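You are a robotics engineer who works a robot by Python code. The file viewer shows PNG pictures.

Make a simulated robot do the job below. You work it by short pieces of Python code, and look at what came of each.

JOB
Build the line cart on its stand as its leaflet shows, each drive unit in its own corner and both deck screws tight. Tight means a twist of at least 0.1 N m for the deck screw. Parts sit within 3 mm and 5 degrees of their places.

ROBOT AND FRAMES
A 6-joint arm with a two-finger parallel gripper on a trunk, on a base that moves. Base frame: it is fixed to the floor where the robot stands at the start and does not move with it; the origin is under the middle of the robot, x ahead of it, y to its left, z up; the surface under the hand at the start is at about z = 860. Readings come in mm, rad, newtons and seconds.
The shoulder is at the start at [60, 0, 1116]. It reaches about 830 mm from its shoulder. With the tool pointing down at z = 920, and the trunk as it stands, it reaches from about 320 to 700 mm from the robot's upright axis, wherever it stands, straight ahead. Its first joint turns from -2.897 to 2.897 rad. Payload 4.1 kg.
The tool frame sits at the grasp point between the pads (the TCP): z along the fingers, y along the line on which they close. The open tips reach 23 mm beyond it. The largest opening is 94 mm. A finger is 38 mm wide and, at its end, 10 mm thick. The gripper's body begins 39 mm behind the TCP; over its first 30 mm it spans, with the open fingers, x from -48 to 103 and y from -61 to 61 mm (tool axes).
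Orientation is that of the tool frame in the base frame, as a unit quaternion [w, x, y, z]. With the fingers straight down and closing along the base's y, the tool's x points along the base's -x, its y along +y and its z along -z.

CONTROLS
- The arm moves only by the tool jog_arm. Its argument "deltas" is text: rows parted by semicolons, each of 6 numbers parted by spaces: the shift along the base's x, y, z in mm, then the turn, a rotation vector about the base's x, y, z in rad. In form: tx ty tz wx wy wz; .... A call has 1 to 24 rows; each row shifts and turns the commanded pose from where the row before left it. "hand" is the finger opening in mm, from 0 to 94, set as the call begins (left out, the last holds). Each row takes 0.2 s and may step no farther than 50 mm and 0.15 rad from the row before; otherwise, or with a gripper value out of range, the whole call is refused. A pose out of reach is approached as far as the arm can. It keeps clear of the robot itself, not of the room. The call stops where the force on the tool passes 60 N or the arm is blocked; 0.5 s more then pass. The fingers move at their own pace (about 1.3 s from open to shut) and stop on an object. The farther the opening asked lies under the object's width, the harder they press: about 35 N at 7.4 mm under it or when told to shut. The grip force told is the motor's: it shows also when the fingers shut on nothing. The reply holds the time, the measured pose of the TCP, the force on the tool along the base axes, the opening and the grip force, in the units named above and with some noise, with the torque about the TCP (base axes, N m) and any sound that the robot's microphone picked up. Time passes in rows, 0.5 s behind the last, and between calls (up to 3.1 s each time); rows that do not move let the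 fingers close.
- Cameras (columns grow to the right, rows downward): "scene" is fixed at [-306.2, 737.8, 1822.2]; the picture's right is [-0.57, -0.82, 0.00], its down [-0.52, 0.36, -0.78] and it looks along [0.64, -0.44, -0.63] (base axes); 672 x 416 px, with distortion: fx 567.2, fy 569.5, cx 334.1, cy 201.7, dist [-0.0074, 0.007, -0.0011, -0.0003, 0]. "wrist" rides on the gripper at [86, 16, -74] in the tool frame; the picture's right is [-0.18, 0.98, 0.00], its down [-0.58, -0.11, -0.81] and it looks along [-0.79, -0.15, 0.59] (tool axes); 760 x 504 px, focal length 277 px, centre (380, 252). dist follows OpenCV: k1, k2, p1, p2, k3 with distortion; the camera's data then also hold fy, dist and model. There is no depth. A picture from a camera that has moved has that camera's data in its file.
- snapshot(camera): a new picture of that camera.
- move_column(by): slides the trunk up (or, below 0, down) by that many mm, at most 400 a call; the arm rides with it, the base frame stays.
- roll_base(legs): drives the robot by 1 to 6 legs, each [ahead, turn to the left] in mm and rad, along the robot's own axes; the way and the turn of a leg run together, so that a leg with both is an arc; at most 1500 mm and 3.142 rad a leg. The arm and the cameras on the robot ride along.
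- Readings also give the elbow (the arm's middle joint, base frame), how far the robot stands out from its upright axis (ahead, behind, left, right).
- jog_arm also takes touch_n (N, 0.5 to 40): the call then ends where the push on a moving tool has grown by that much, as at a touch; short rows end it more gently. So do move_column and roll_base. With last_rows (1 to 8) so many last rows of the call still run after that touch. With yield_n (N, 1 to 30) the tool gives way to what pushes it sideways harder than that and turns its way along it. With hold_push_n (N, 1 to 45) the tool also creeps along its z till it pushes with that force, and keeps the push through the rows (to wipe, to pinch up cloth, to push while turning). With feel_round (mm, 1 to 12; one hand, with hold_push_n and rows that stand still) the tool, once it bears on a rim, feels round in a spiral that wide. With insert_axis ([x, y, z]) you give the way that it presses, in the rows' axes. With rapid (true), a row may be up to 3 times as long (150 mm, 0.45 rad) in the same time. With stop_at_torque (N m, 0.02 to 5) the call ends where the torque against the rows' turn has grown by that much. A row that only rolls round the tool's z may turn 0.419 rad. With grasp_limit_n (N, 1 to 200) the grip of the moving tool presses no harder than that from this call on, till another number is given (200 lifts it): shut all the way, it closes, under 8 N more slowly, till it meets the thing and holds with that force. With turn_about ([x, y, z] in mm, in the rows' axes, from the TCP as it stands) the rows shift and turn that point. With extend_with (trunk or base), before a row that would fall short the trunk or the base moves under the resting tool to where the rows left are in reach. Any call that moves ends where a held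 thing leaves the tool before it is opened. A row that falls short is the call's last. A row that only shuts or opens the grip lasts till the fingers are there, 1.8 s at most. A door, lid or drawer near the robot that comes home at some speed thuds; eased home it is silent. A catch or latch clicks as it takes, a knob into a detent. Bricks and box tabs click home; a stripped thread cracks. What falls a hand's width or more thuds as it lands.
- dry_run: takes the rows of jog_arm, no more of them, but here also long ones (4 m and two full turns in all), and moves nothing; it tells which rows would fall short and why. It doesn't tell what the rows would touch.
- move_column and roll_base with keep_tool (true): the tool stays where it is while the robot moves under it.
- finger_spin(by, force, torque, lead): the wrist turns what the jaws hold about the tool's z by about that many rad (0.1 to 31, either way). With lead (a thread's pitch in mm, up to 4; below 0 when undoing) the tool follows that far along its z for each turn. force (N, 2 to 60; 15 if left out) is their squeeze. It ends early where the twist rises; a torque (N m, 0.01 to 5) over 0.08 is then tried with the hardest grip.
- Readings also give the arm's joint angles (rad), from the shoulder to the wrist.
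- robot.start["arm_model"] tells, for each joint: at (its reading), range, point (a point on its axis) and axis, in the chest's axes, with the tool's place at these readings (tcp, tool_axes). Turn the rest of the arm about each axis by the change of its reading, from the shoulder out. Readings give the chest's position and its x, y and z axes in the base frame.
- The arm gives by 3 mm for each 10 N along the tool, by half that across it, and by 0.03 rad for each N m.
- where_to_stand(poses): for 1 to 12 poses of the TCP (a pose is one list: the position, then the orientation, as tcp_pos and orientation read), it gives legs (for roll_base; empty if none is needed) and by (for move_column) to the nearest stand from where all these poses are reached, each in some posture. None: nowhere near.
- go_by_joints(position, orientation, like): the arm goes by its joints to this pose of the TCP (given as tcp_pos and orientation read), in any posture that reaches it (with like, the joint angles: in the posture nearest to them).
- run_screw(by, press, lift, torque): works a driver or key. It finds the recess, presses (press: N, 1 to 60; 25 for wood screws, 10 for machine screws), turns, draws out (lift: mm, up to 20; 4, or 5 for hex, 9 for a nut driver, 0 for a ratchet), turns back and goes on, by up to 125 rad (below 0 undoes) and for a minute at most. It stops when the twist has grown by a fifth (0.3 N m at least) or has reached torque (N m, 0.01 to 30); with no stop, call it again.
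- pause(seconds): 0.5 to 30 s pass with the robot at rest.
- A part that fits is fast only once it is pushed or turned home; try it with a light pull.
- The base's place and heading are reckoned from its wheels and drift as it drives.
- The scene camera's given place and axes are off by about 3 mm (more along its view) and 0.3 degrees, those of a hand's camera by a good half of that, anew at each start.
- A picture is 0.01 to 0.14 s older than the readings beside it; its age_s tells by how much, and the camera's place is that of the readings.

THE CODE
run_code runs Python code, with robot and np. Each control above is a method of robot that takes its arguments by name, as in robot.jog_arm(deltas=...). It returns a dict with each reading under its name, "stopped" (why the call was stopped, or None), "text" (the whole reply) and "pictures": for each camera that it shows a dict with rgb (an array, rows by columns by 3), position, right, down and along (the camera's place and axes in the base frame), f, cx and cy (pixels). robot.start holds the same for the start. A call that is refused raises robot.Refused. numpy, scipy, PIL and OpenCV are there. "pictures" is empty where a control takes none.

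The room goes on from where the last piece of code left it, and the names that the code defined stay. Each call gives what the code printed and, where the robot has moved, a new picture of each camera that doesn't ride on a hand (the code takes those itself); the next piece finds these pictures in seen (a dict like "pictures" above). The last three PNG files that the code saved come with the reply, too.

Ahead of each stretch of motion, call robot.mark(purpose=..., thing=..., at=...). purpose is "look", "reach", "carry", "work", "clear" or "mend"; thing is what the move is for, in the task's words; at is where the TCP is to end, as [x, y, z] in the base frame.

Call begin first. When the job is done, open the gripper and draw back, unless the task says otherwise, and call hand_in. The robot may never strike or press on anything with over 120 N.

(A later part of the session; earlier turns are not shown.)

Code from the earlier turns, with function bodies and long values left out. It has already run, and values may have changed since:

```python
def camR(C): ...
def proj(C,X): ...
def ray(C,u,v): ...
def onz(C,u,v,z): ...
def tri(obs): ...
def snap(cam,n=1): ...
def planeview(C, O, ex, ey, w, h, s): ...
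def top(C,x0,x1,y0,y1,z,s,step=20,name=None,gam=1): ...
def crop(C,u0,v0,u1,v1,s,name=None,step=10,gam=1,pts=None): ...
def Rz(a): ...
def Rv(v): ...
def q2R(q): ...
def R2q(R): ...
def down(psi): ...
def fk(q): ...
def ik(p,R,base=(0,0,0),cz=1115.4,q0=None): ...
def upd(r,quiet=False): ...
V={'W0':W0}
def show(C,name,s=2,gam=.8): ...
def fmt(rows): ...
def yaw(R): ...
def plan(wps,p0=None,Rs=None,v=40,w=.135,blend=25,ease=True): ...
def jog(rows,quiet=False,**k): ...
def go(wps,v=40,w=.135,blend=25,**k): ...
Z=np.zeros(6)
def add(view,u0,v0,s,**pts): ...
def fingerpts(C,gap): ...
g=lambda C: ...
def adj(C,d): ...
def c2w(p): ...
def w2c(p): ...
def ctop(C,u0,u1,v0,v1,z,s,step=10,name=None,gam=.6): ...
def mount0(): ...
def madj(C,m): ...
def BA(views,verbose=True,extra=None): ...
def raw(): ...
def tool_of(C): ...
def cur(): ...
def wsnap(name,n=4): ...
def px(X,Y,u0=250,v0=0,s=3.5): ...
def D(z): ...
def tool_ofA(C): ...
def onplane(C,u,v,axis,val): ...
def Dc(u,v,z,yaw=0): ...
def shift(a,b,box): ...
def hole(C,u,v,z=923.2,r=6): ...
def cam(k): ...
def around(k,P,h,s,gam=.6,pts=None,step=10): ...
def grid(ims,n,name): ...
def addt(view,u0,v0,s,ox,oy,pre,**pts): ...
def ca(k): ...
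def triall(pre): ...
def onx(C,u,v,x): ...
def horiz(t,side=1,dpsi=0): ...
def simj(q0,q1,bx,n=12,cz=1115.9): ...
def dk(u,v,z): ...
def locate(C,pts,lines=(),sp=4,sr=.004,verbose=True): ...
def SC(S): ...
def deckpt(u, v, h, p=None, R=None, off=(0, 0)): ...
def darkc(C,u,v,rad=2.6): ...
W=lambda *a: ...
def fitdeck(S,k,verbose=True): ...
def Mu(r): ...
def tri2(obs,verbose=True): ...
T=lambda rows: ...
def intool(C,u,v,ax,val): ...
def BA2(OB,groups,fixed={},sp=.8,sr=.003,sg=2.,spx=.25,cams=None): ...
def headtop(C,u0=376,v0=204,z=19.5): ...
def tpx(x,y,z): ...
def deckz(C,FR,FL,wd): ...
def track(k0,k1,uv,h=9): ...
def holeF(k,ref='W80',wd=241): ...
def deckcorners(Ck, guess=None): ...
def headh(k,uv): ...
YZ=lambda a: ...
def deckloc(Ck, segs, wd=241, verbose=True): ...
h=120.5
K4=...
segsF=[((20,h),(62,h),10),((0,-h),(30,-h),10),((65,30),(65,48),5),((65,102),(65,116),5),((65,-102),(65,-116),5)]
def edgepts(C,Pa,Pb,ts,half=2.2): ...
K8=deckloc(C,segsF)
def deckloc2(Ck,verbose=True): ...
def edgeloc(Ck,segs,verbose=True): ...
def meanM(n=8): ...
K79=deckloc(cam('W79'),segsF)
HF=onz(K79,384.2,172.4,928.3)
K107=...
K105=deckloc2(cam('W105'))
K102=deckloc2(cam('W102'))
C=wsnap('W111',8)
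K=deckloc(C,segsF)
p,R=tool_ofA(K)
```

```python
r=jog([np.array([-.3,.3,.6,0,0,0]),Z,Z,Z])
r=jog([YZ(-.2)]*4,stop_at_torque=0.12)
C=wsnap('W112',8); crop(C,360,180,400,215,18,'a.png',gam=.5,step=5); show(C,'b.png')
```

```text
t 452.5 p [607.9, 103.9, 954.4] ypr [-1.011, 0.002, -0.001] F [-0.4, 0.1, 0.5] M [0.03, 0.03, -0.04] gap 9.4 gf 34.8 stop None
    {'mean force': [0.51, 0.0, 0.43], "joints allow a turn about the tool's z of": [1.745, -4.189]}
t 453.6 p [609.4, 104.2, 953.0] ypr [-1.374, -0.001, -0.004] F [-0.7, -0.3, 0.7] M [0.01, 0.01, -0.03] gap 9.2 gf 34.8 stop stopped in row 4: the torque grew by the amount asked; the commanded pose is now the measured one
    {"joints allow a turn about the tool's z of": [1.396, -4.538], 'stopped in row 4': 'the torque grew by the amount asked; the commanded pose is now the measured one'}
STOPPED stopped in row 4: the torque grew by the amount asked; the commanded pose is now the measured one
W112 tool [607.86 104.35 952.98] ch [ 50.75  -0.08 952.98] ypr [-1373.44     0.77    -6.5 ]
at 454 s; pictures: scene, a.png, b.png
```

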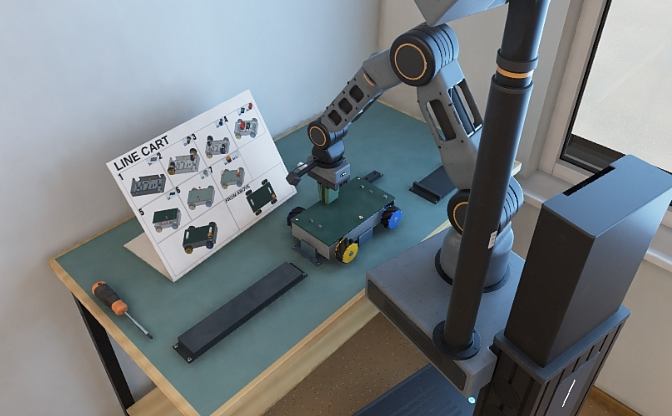

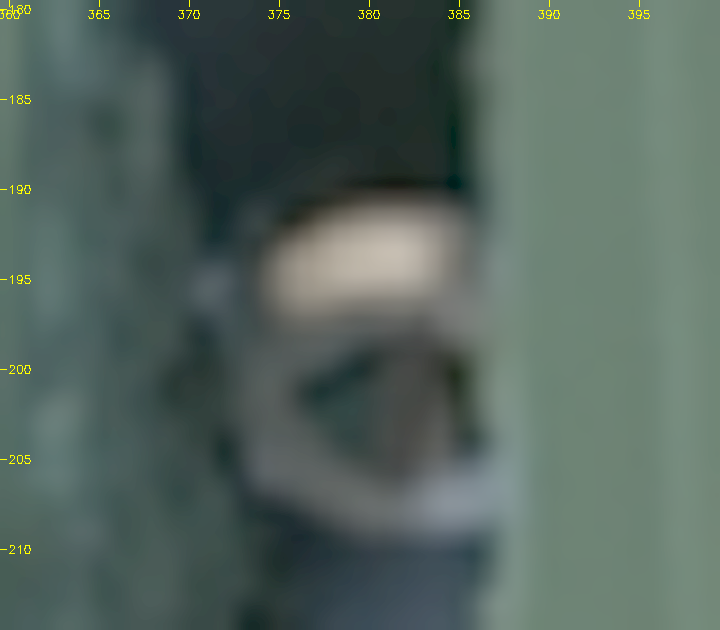

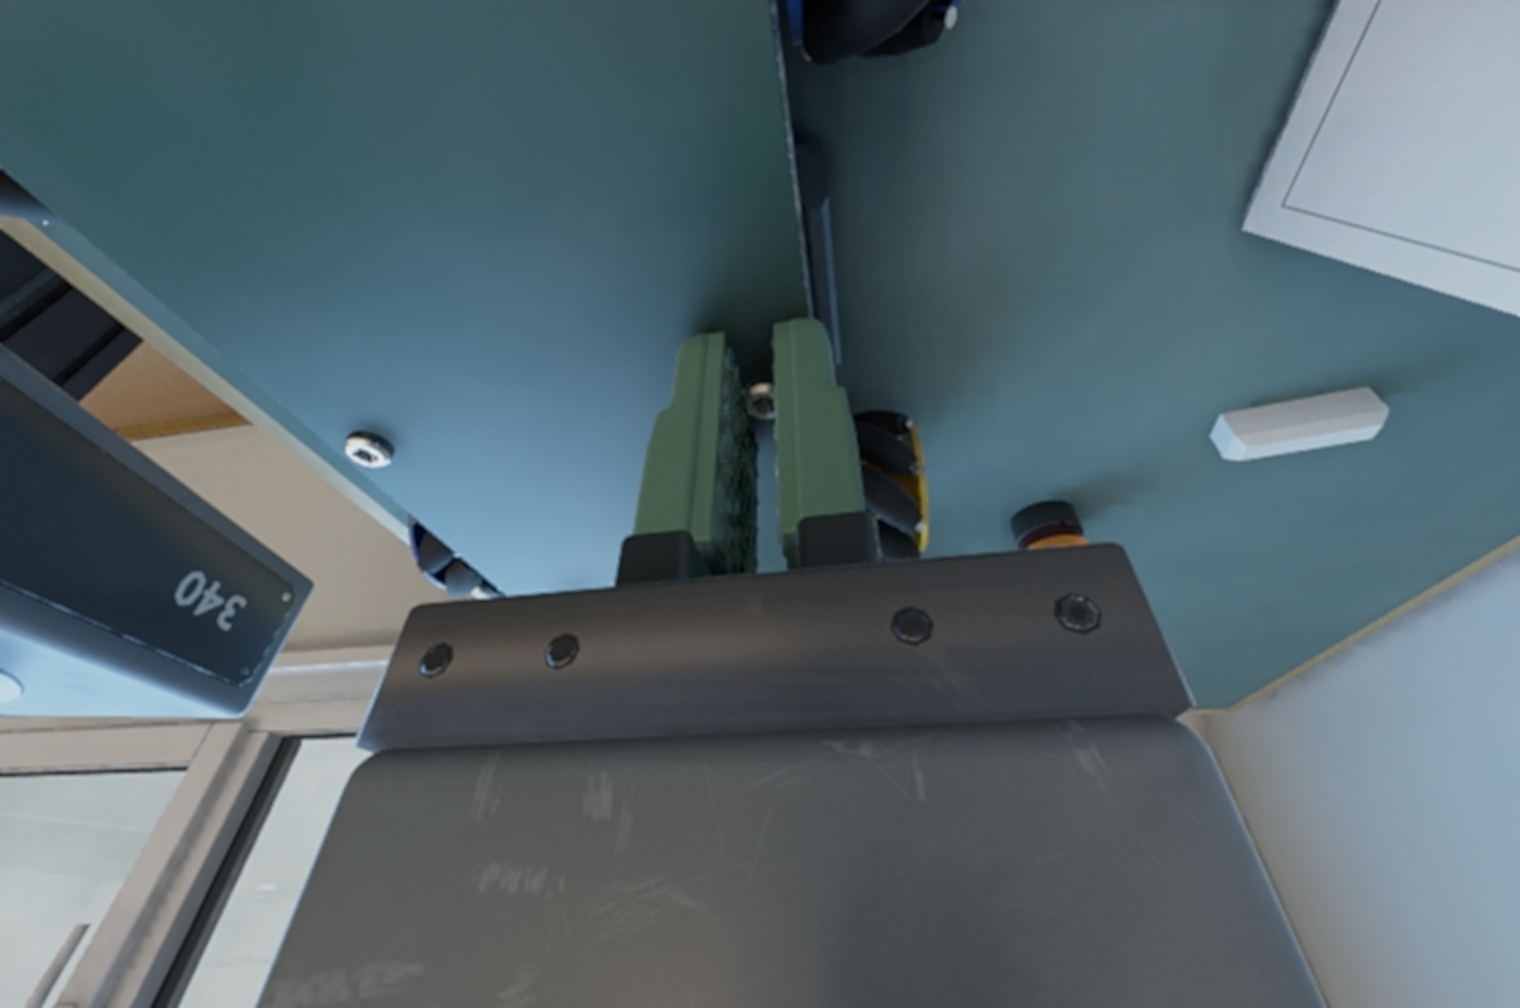

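```python
crop(cam('W112'),590,180,710,245,12,'a.png',gam=1.3,step=5)
grid([crop(cam('W72'),440,172,495,232,13,gam=1.5,step=5),crop(cam('W72'),462,230,517,290,13,gam=1.5,step=5)],2,'b.png')
for k in V:
    if k=='S0': continue
    Ck=cam(k)
    for nm,P in [('bar2',np.array([928,95,870.]))]:
        uv=proj(Ck,P)[0]; d=np.linalg.norm(P-Ck['position'])
        if 10<uv[0]<750 and 5<uv[1]<500 and (P-Ck['position'])@Ck['along']>0 and not(180<uv[0]<590 and uv[1]>290): print(k,nm,uv.round(),round(d))
```

```text
W0 bar2 [540. 290.] 748
W1 bar2 [563. 252.] 625
W2 bar2 [445. 289.] 572
W38 bar2 [436. 287.] 380
W39 bar2 [618. 260.] 317
W40 bar2 [655. 307.] 305
W47 bar2 [729. 261.] 390
W63 bar2 [366.  46.] 548
W64 bar2 [372.  47.] 549
W65 bar2 [373.  47.] 549
W66 bar2 [373.  47.] 548
W67 bar2 [374.  47.] 549
W68 bar2 [374.  48.] 549
W69 bar2 [376.  44.] 546
W70 bar2 [378.  39.] 566
W72 bar2 [487. 254.] 450
W88 bar2 [597. 286.] 412
W104 bar2 [621. 316.] 511
W111 bar2 [690. 253.] 397
at 454 s; pictures: a.png, b.png
```

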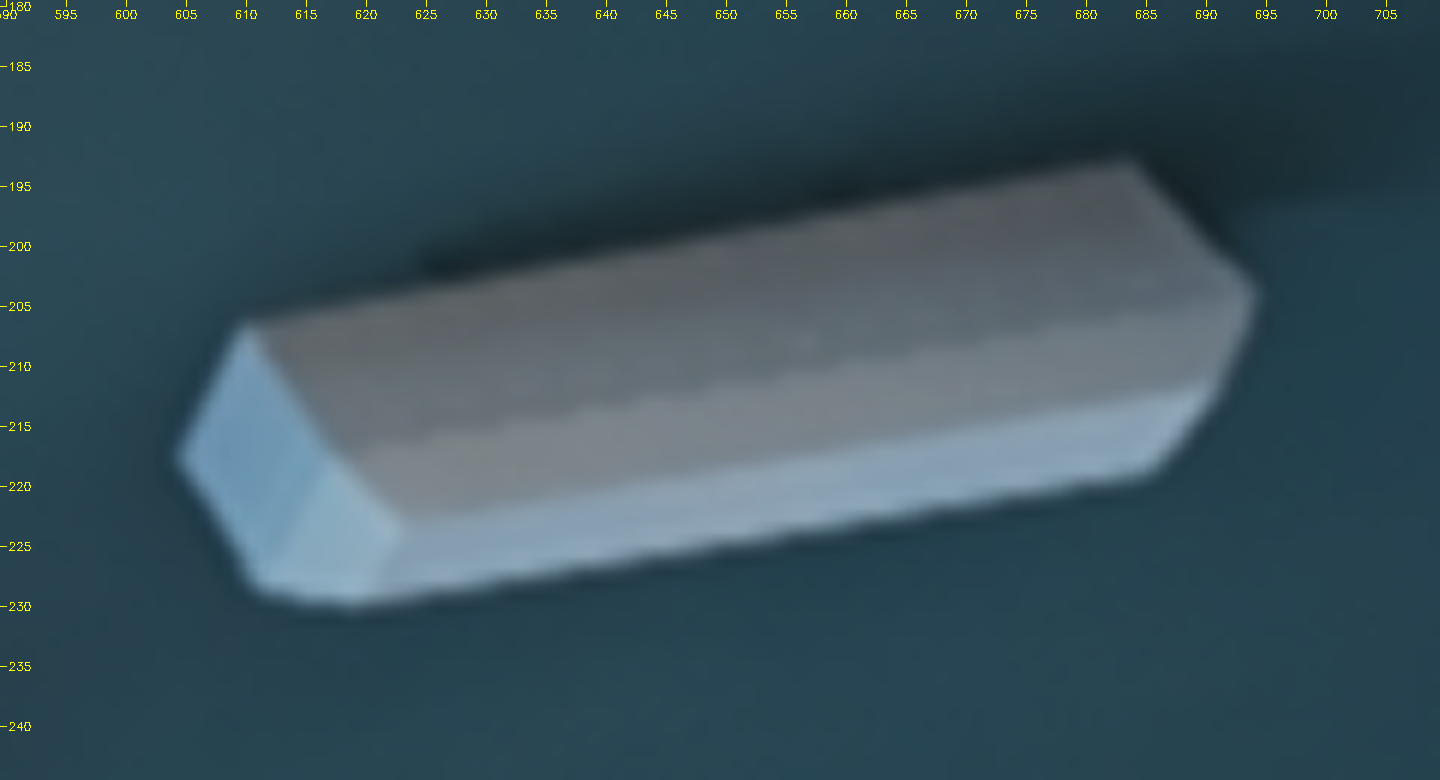

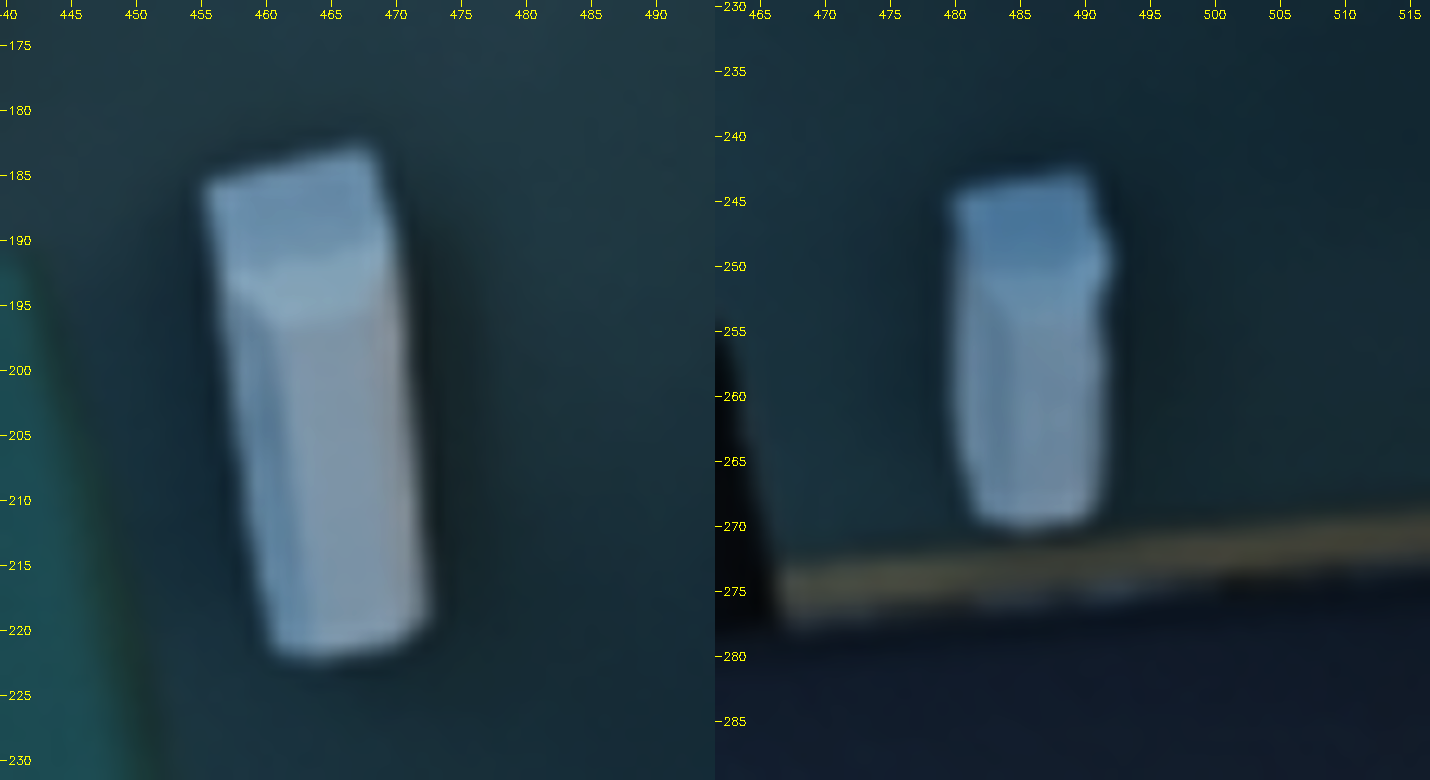

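```python
a_,b_=cam('W112'),cam('W72')
B={}
for n,x,y in [('NLb',(610,206),(468,182.5)),('NRb',(604,217.5),(455,185.5)),('NLs',(617,217.5),(470,190)),('NRs',(611,229),(456.5,193)),('NLt',(623,223.5),(467.5,195)),('NRt',(619.5,230.5),(460.7,196.7)),('FLt',(691,211.3),(470.3,221.3)),('FRt',(685.5,219),(463.8,222.5))]:
    print(n,end=' '); B[n]=tri2([(a_,*x),(b_,*y)])
print('FLb',onz(a_,683.7,192.3,B['NLb'][2]),onz(a_,610,206,B['NLb'][2]))
print('bar2',onz(b_,479.8,244.3,860.5),onz(b_,490,242.7,860.5),onz(b_,484,270.3,878),onz(b_,489.7,269.6,878),onz(b_,484,254.3,878),onz(b_,489.5,253.3,878))
ims=[]
for k in ('W39','W40','W47'):
    u,v=proj(cam(k),np.array([930,97,870.]))[0].round().astype(int); u=min(u,725); ims.append(crop(cam(k),u-34,v-28,u+34,v+28,7,gam=1.2))
grid(ims,3,'a.png'); show(cam('W39'),'b.png')
grid([crop(cam('W79'),215,228,270,280,12,gam=.7,step=5),crop(cam('W85'),695,60,760,160,7,gam=.7,step=10)],2,'c.png')
```

```text
NLb tri [797.99  33.09 861.23] ch [ 223.79 -106.3   861.23] res [array([1.6, 0.5]), array([-0.1, -1. ])]
NRb tri [802.55  19.13 861.04] ch [ 225.6  -120.89  861.04] res [array([1.6, 0.6]), array([-0.1, -1.1])]
NLs tri [797.72  32.88 874.09] ch [ 223.49 -106.47  874.09] res [array([1.9, 0.6]), array([-0.1, -1.2])]
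NRs tri [802.55  18.81 873.93] ch [ 225.54 -121.2   873.93] res [array([1.7, 0.6]), array([-0.1, -1.1])]
NLt tri [801.91  30.44 878.11] ch [ 227.14 -109.66  878.11] res [array([1.5, 0.5]), array([-0.1, -0.9])]
NRt tri [803.79  23.06 879.06] ch [ 227.57 -117.26  879.06] res [array([1.3, 0.5]), array([-0.1, -0.8])]
FLt tri [844.1   44.76 878.35] ch [ 271.28 -103.65  878.35] res [array([3.1, 1. ]), array([-0.3, -1.4])]
FRt tri [846.15  37.08 878.94] ch [ 271.82 -111.58  878.94] res [array([2.6, 0.9]), array([-0.2, -1.2])]
FLb [843.17  49.26 861.23] [796.33  33.62 861.23]
bar2 [916.66  82.31 860.5 ] [912.6  96.3 860.5] [961.56  98.73 878.  ] [959.37 107.11 878.  ] [917.97  85.21 878.  ] [915.38  92.44 878.  ]
Traceback (most recent call last):
  File "code159", line 11, in <module>
    grid([crop(cam('W79'),215,228,270,280,12,gam=.7,step=5),crop(cam('W85'),695,60,760,160,7,gam=.7,step=10)],2,'c.png')
    ~~~~^^^^^^^^^^^^^^^^^^^^^^^^^^^^^^^^^^^^^^^^^^^^^^^^^^^^^^^^^^^^^^^^^^^^^^^^^^^^^^^^^^^^^^^^^^^^^^^^^^^^^^^^^^^^^^^^
  File "code53", line 12, in grid
    Image.fromarray(np.vstack([np.hstack(ims[i:i+n]) for i in range(0,len(ims),n)])).save(name)
                               ~~~~~~~~~^^^^^^^^^^^^
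ValueError: all the input array dimensions except for the concatenation axis must match exactly, but along dimension 0, the array at index 0 has size 624 and the array at index 1 has size 700
at 454 s; pictures: a.png, b.png
```

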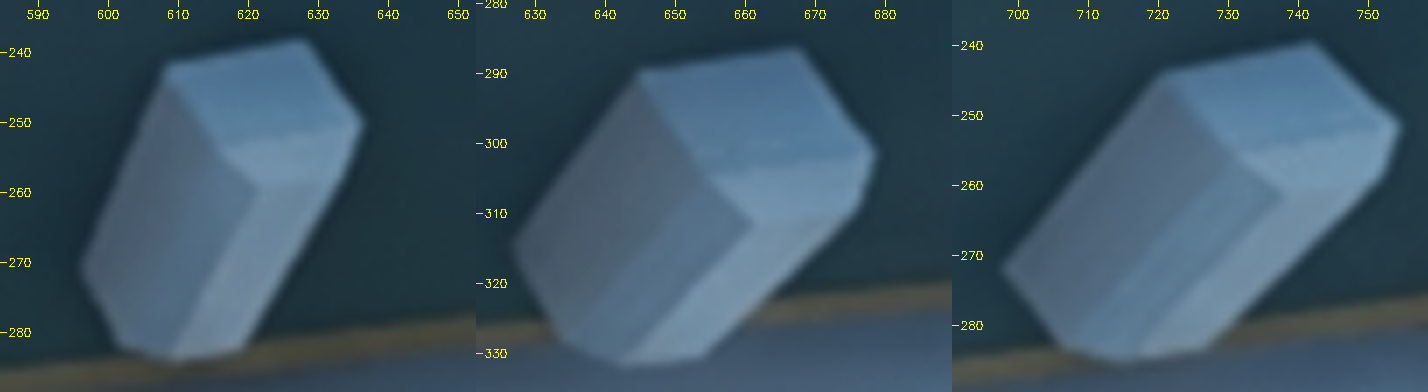

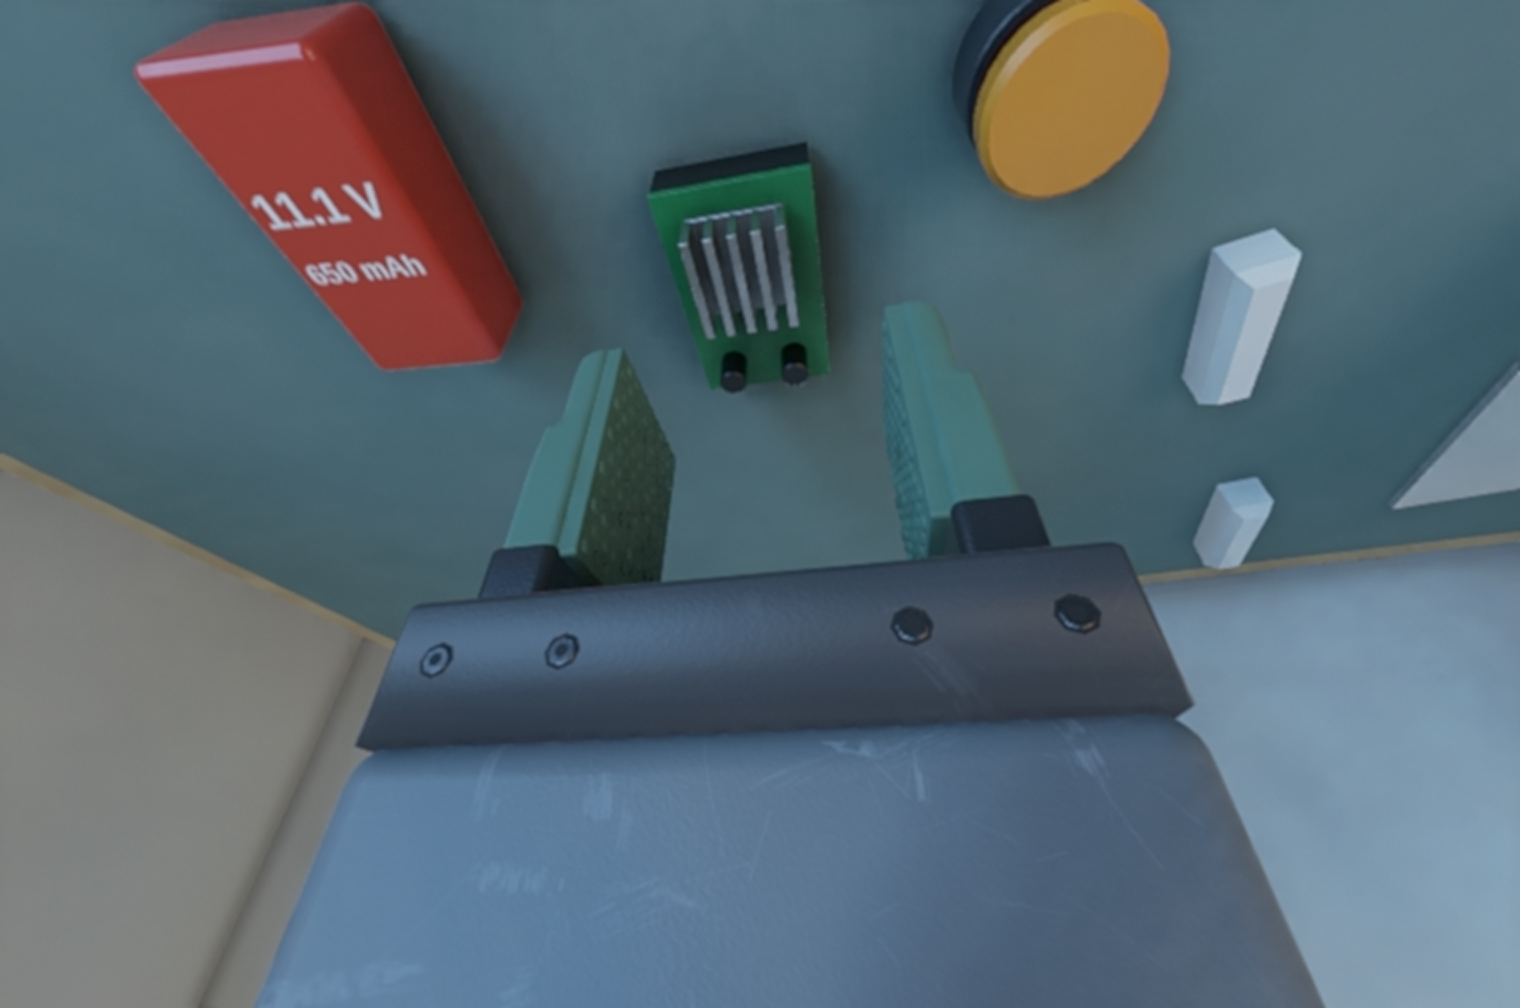

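```python
print('table far edge',onz(b_,480,273,860.5),onz(b_,480,277,860.5),onz(b_,560,270,860.5),onz(b_,226,297,860.5))
print('leaflet foot corner',onz(b_,529,255.5,861),onz(cam('W39'),696,254,861))
ims=[ctop(K79,-25,40,-110,-75,935,14,step=5),ctop(K4,-25,40,-110,-75,935,14,step=5),ctop(K107,-25,40,75,110,935,14,step=5)]
grid(ims,3,'a.png')
crop(cam('W84'),60,85,190,200,11,'b.png',gam=.6,step=5)
crop(cam('W79'),215,228,270,280,14,'c.png',gam=.7,step=5)
bx=163.5
for P,t in [((824,34,886),0),((938,96.5,886),0),((930,94,886),.2),((928,94,886),.3),((926,93,886),.4)]:
    Rr=Rv(np.array([np.sin(.31),-np.cos(.31),0])*t)@down(.31)
    print(P,t,Rr[:,2],ik(np.array(P,float),Rr,base=(bx,0,0),q0=[-0.1,1.0,0,1.0,0,1.0,0]))
```

```text
table far edge [997.83 106.83 860.5 ] [1011.21  110.83  860.5 ] [986.29 239.8  860.5 ] [1096.39 -377.39  860.5 ]
leaflet foot corner [943.86 168.05 861.  ] [937.22 170.96 861.  ]
(824, 34, 886) 0 [ 0.  0. -1.] (array([-0.06,  1.14,  0.  ,  1.  , -0.  ,  1.  , -0.25]), np.float64(1.3324779313924809e-13))
(938, 96.5, 886) 0 [ 0.  0. -1.] (array([-0.13,  1.53,  0.  ,  0.22, -0.  ,  1.21, -0.18]), np.float64(52.716658863399736))
(930, 94, 886) 0.2 [ 0.19  0.06 -0.98] (array([-0.12,  1.54,  0.  ,  0.22,  0.04,  1.11, -0.2 ]), np.float64(21.053721470383067))
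(928, 94, 886) 0.3 [ 0.28  0.09 -0.96] (array([-0.12,  1.55,  0.  ,  0.22,  0.06,  1.05, -0.21]), np.float64(7.082339452371239))
(926, 93, 886) 0.4 [ 0.37  0.12 -0.92] (array([-0.11,  1.39,  0.  ,  0.55,  0.11,  0.81, -0.25]), np.float64(2.6489087275578357e-13))
at 454 s; pictures: a.png, b.png, c.png
```

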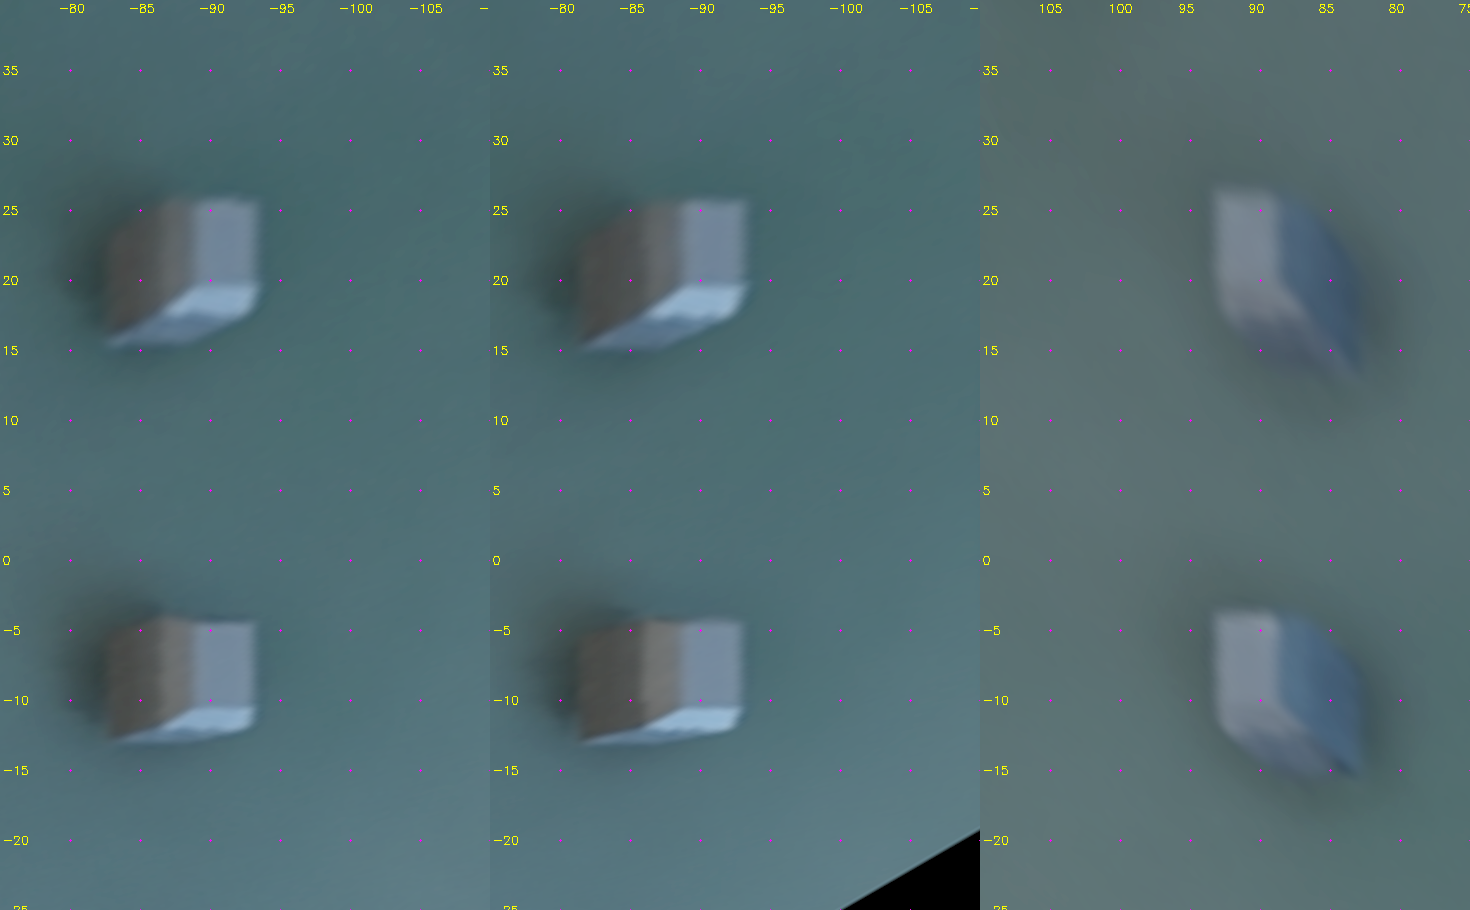

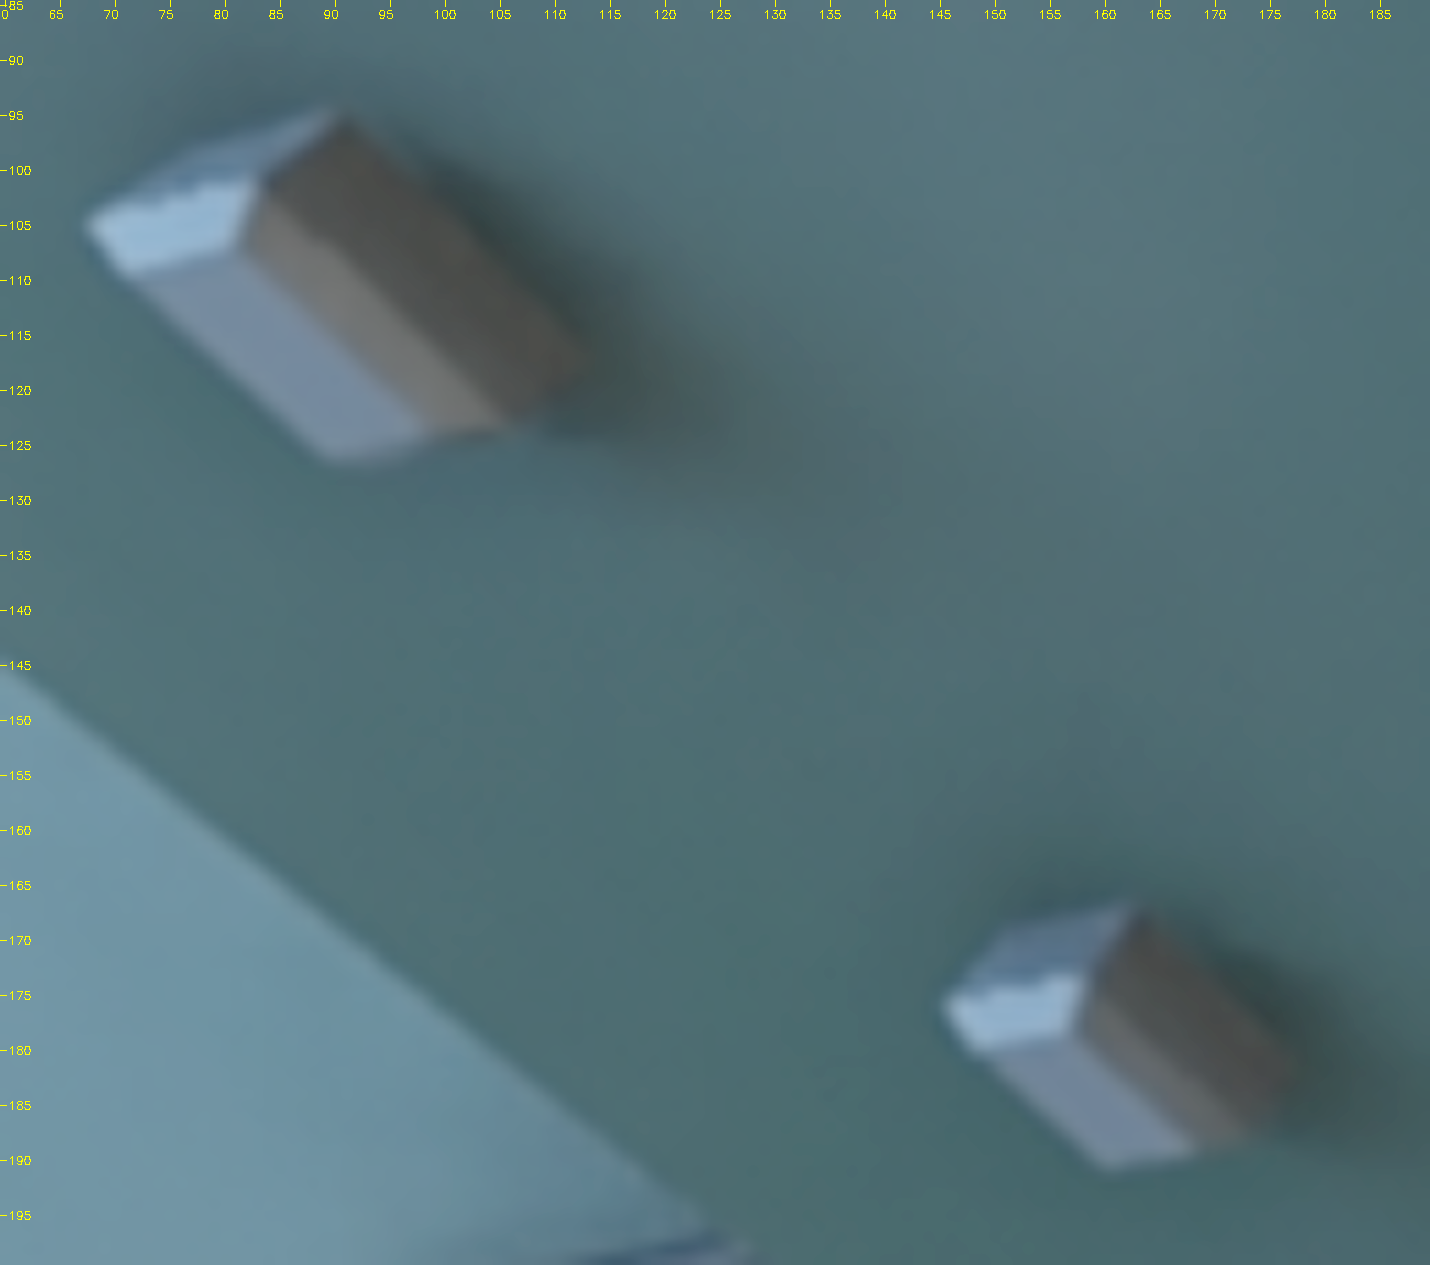

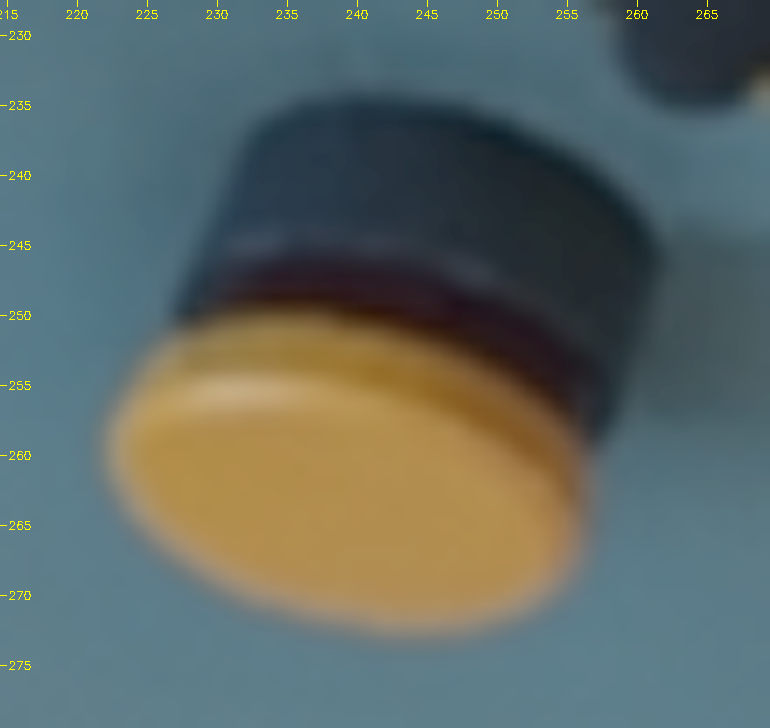

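```python
robot.mark(purpose='reach',thing='light bar',at=[824.,34.,887.])
p,R=cur()
rows=[Z,Z]+plan([(p+[0,0,28],down(-1.2)),(np.array([805,28,975.]),down(.2)),(np.array([823,34,920.]),down(.325))],v=40,w=.145)
d=robot.dry_run(deltas=T(rows))['text']; print(d,len(rows))
# clearance of the camera from the leaflet along the way
P_,R_=p.copy(),R.copy()
for w_ in rows:
    P_=P_+w_[:3]; R_=Rv(np.array(w_[3:],float))@R_; c_=P_+R_@[110,20,-74]
    print(P_.round(),c_.round(), 'leaflet x at that height',round(754+147*(c_[2]-40-860)/266-(max(c_[1],140)-140)*.29))
```

```text
every row is in reach 16
[608. 104. 953.] [ 606.  216. 1027.] leaflet x at that height 802
[608. 104. 953.] [ 606.  216. 1027.] leaflet x at that height 802
[608. 104. 964.] [ 599.  216. 1038.] leaflet x at that height 808
[613. 102. 980.] [ 589.  211. 1054.] leaflet x at that height 818
[632.  95. 980.] [ 592.  200. 1054.] leaflet x at that height 822
[651.  88. 980.] [ 598.  186. 1054.] leaflet x at that height 826
[671.  80. 979.] [ 604.  170. 1053.] leaflet x at that height 830
[690.  73. 978.] [ 612.  153. 1052.] leaflet x at that height 835
[709.  65. 978.] [ 621.  134. 1052.] leaflet x at that height 838
[729.  58. 977.] [ 632.  113. 1051.] leaflet x at that height 838
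[748.  50. 977.] [ 644.   92. 1051.] leaflet x at that height 837
[767.  43. 976.] [ 659.   70. 1050.] leaflet x at that height 837
[787.  35. 976.] [ 676.   47. 1050.] leaflet x at that height 837
[805.  29. 969.] [ 693.   27. 1043.] leaflet x at that height 833
[817.  32. 938.] [ 706.   20. 1012.] leaflet x at that height 816
[823.  34. 920.] [712.  18. 994.] leaflet x at that height 806
at 454 s; pictures: scene
```

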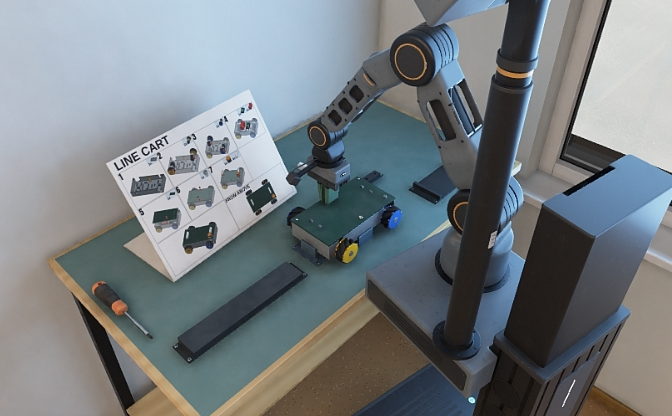

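```python
r=jog(rows,hand=32)
C=wsnap('W113',8); crop(C,320,100,450,230,9,'a.png',gam=1.2,step=5); show(C,'b.png')
```

```text
t 457.9 p [827.0, 34.1, 919.1] ypr [0.33, 0.003, -0.004] F [0.1, 0.7, -0.5] M [0.01, -0.01, 0.0] gap 32.1 gf 0.1 stop None
    {"joints allow a turn about the tool's z of": [3.142, -2.618]}
W113 tool [827.02  33.3  919.79] ch [ 252.33 -111.64  919.79] ypr [329.78   1.17  -3.41]
at 458 s; pictures: scene, a.png, b.png
```

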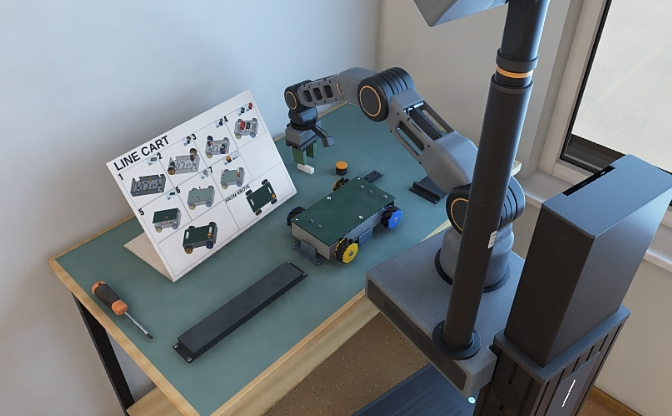

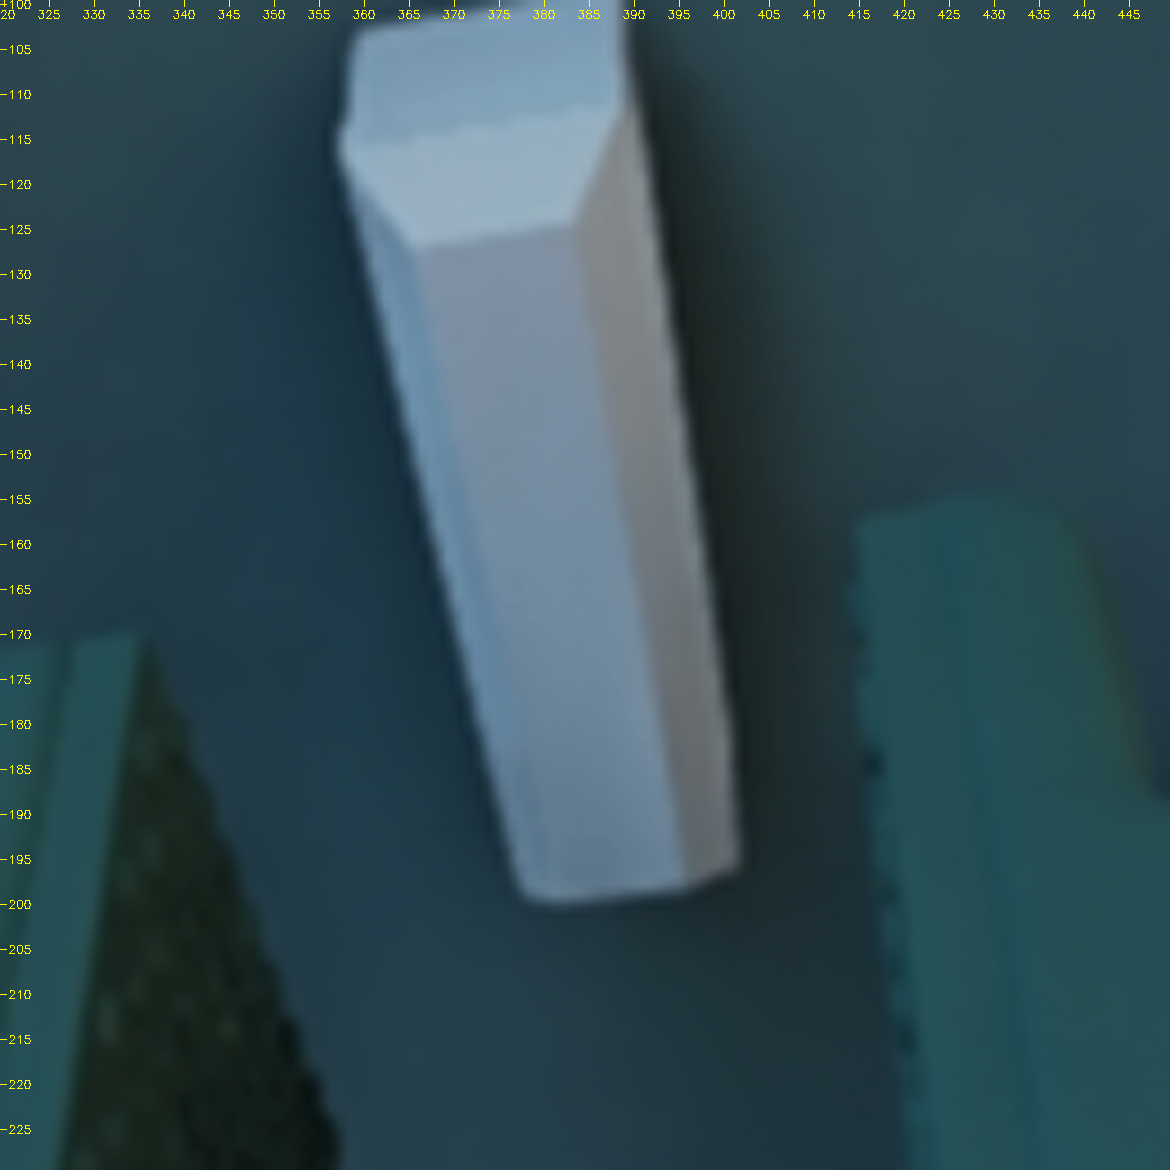

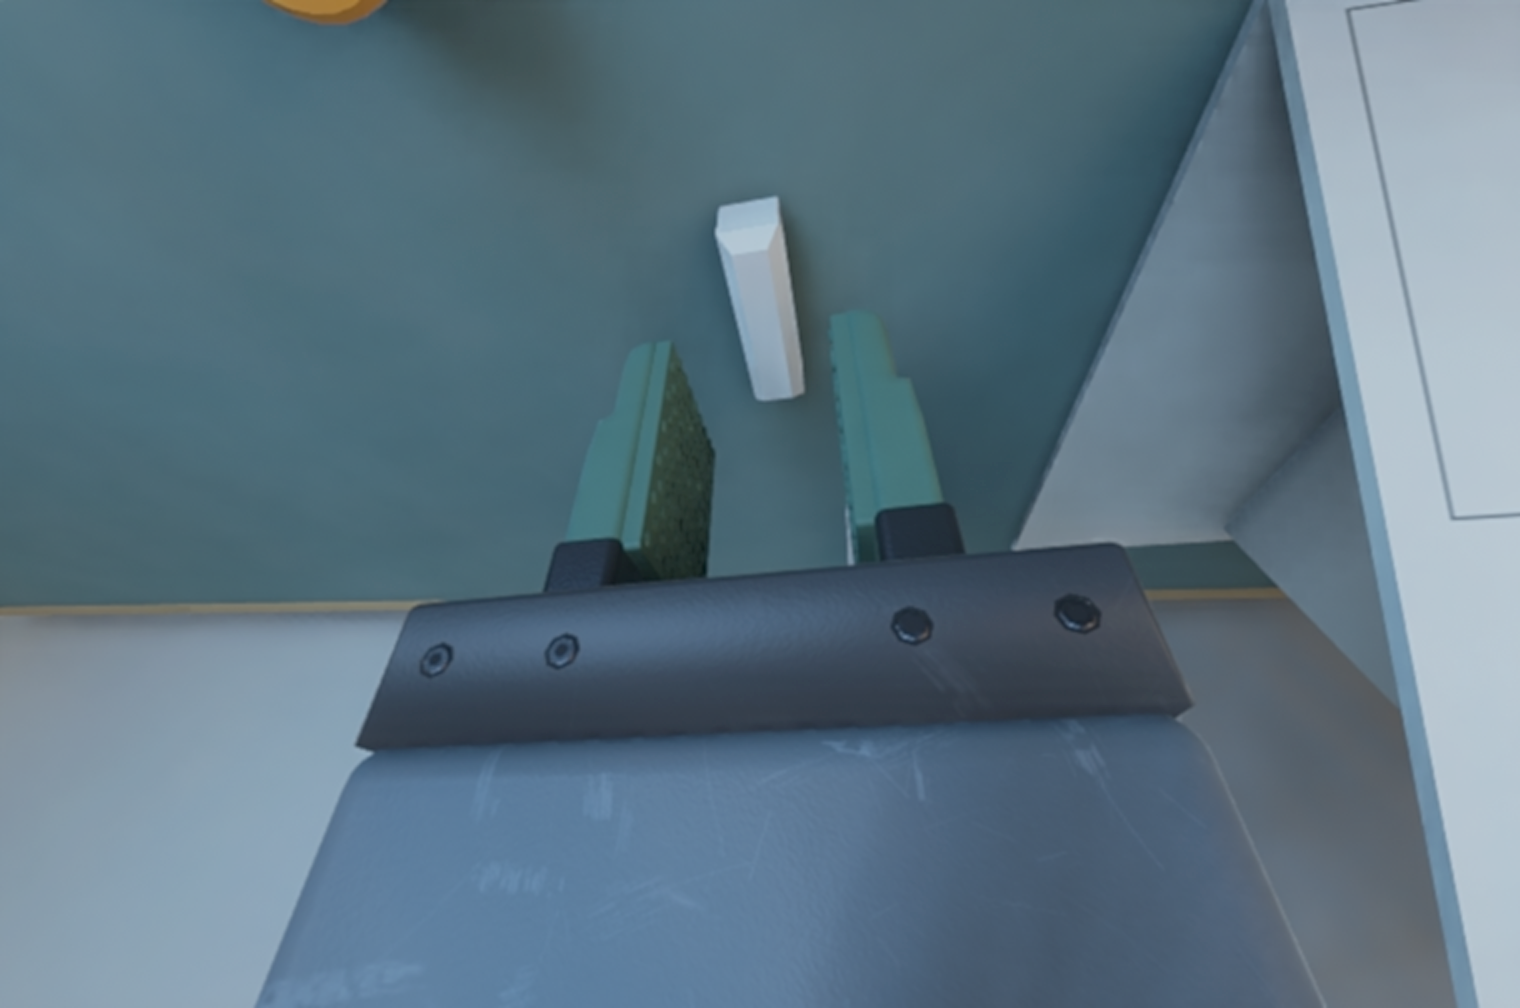

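```python
tp=[onz(C,*uv,878.5) for uv in [(365.3,127.2),(383.3,124.3),(381.5,200.3),(395.7,198.4)]]
bt=[onz(C,*uv,860.7) for uv in [(359,103),(388.7,98.3)]]
sh=[onz(C,*uv,873.5) for uv in [(357,116),(389.7,110.7),(402,196)]]
p,R=tool_ofA(C)
for X_ in tp+bt+sh: print(R.T@(X_-p))
cB=np.mean(tp,0); ax=(tp[2]+tp[3]-tp[0]-tp[1]); yawB=np.arctan2(ax[1],ax[0]); print(cB,yawB)
dp=cB-p; 
rows=[np.r_[dp[:2]*.5,-14,0,0,(yawB-.33)*.6],np.r_[dp[:2]*.3,-11,0,0,(yawB-.33)*.4],np.r_[0,0,-6.3,0,0,0]]
r=jog(rows)
C=wsnap('W114',8); crop(C,320,120,450,260,8,'a.png',gam=1.1,step=5)
```

```text
[24.07 -3.11 41.55]
[23.94  4.92 41.52]
[-19.98  -3.91  41.5 ]
[-20.     4.2   41.47]
[26.58 -6.17 59.37]
[26.13  7.98 59.31]
[27.1  -6.36 46.57]
[26.77  8.3  46.51]
[-23.44   7.58  46.45]
[824.97  32.92 878.5 ] 0.31248620332892985
t 458.9 p [823.0, 34.5, 887.8] ypr [0.313, 0.001, -0.004] F [-0.1, 0.2, -0.5] M [-0.02, 0.03, 0.0] gap 32.1 gf 0.1 stop None
    {"joints allow a turn about the tool's z of": [3.142, -2.618]}
W114 tool [823.47  33.17 887.83] ch [ 248.82 -111.1   887.83] ypr [312.72   1.94  -3.84]
at 459 s; pictures: scene, a.png
```

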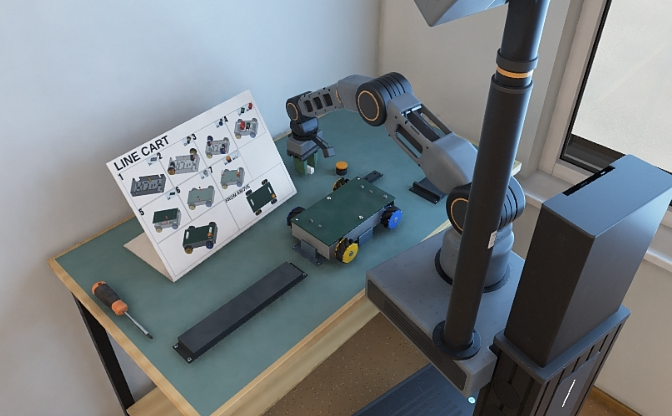

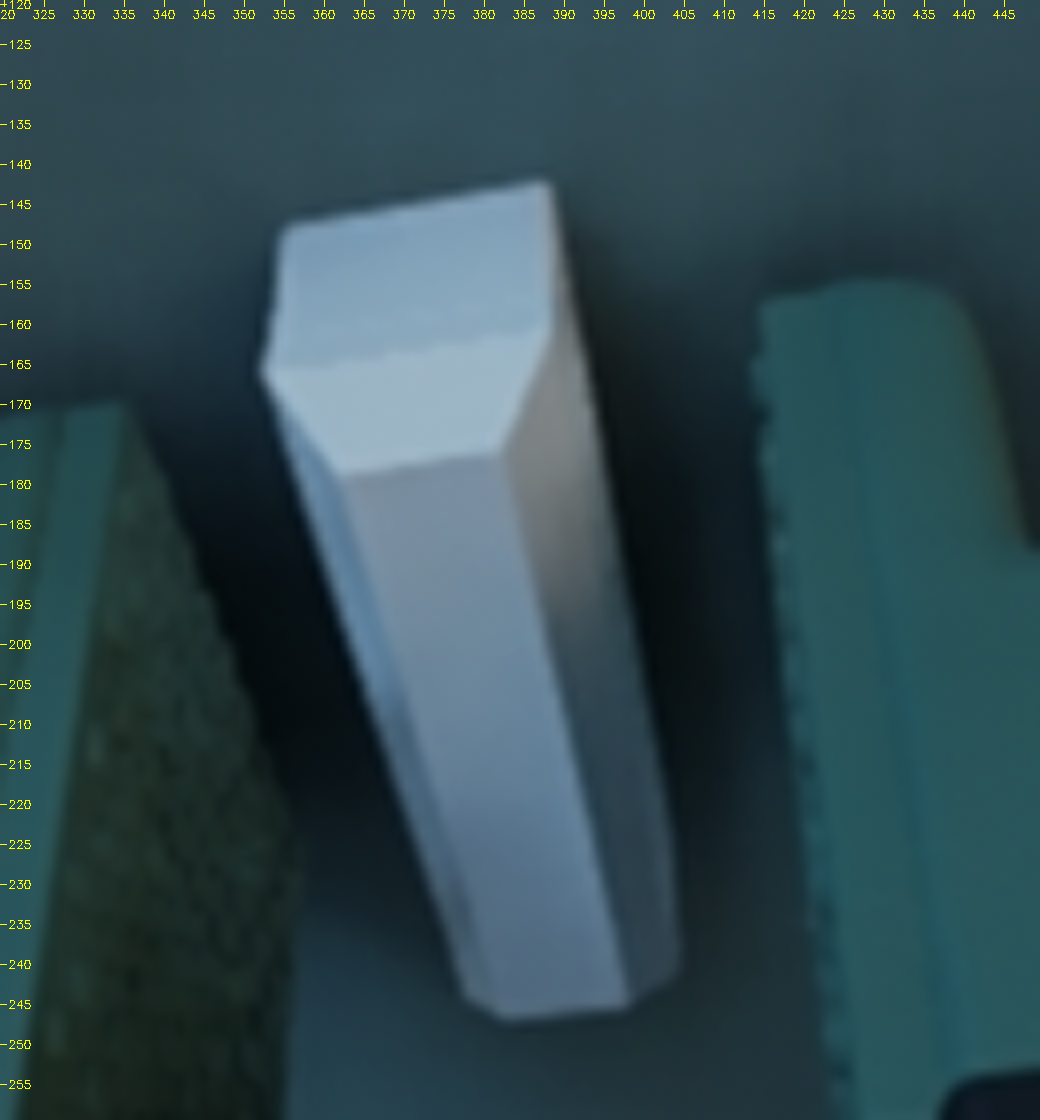

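```python
r=jog([Z],hand=0,grasp_limit_n=200)
C=wsnap('W115',8)
if 11<r['finger_gap']<16:
    robot.mark(purpose='carry',thing='light bar',at=[float(x) for x in c2w([7.5,-91,956])])
    p,R=cur()
    r=go([(p+[-6,-2,60],down(.31)),(c2w([150,-103,988]),down(.25)),(c2w([18,-92,986]),down(.193)),(c2w([8.5,-91.5,973]),down(.193))],v=40)
    C=wsnap('W116',12); crop(C,320,120,450,260,8,'a.png',gam=1.0,step=5); show(C,'b.png')
    print(shift('W115','W116',(360,150,390,190)))
```

```text
t 459.9 p [823.0, 34.7, 887.8] ypr [0.313, 0.001, -0.004] F [-0.3, 0.0, 0.0] M [-0.02, -0.02, -0.03] gap 13.3 gf 35.1 stop None
    {'mean force': [-0.18, -0.28, 0.06], "joints allow a turn about the tool's z of": [3.142, -2.618]}
W115 tool [823.39  33.27 887.85] ch [ 248.76 -110.97  887.85] ypr [312.75   1.69  -4.  ]
t 462.2 p [582.4, 6.3, 973.0] ypr [0.192, -0.001, 0.01] F [-0.6, 0.6, 1.4] M [-0.02, -0.02, 0.02] gap 13.2 gf 35.3 stop None
    {"joints allow a turn about the tool's z of": [3.142, -2.793]}
W116 tool [583.77   6.56 974.47] ch [  8.45 -91.48 974.47] ypr [191.28   0.09   8.54]
[0.12 0.49]
at 462 s; pictures: scene, a.png, b.png
```

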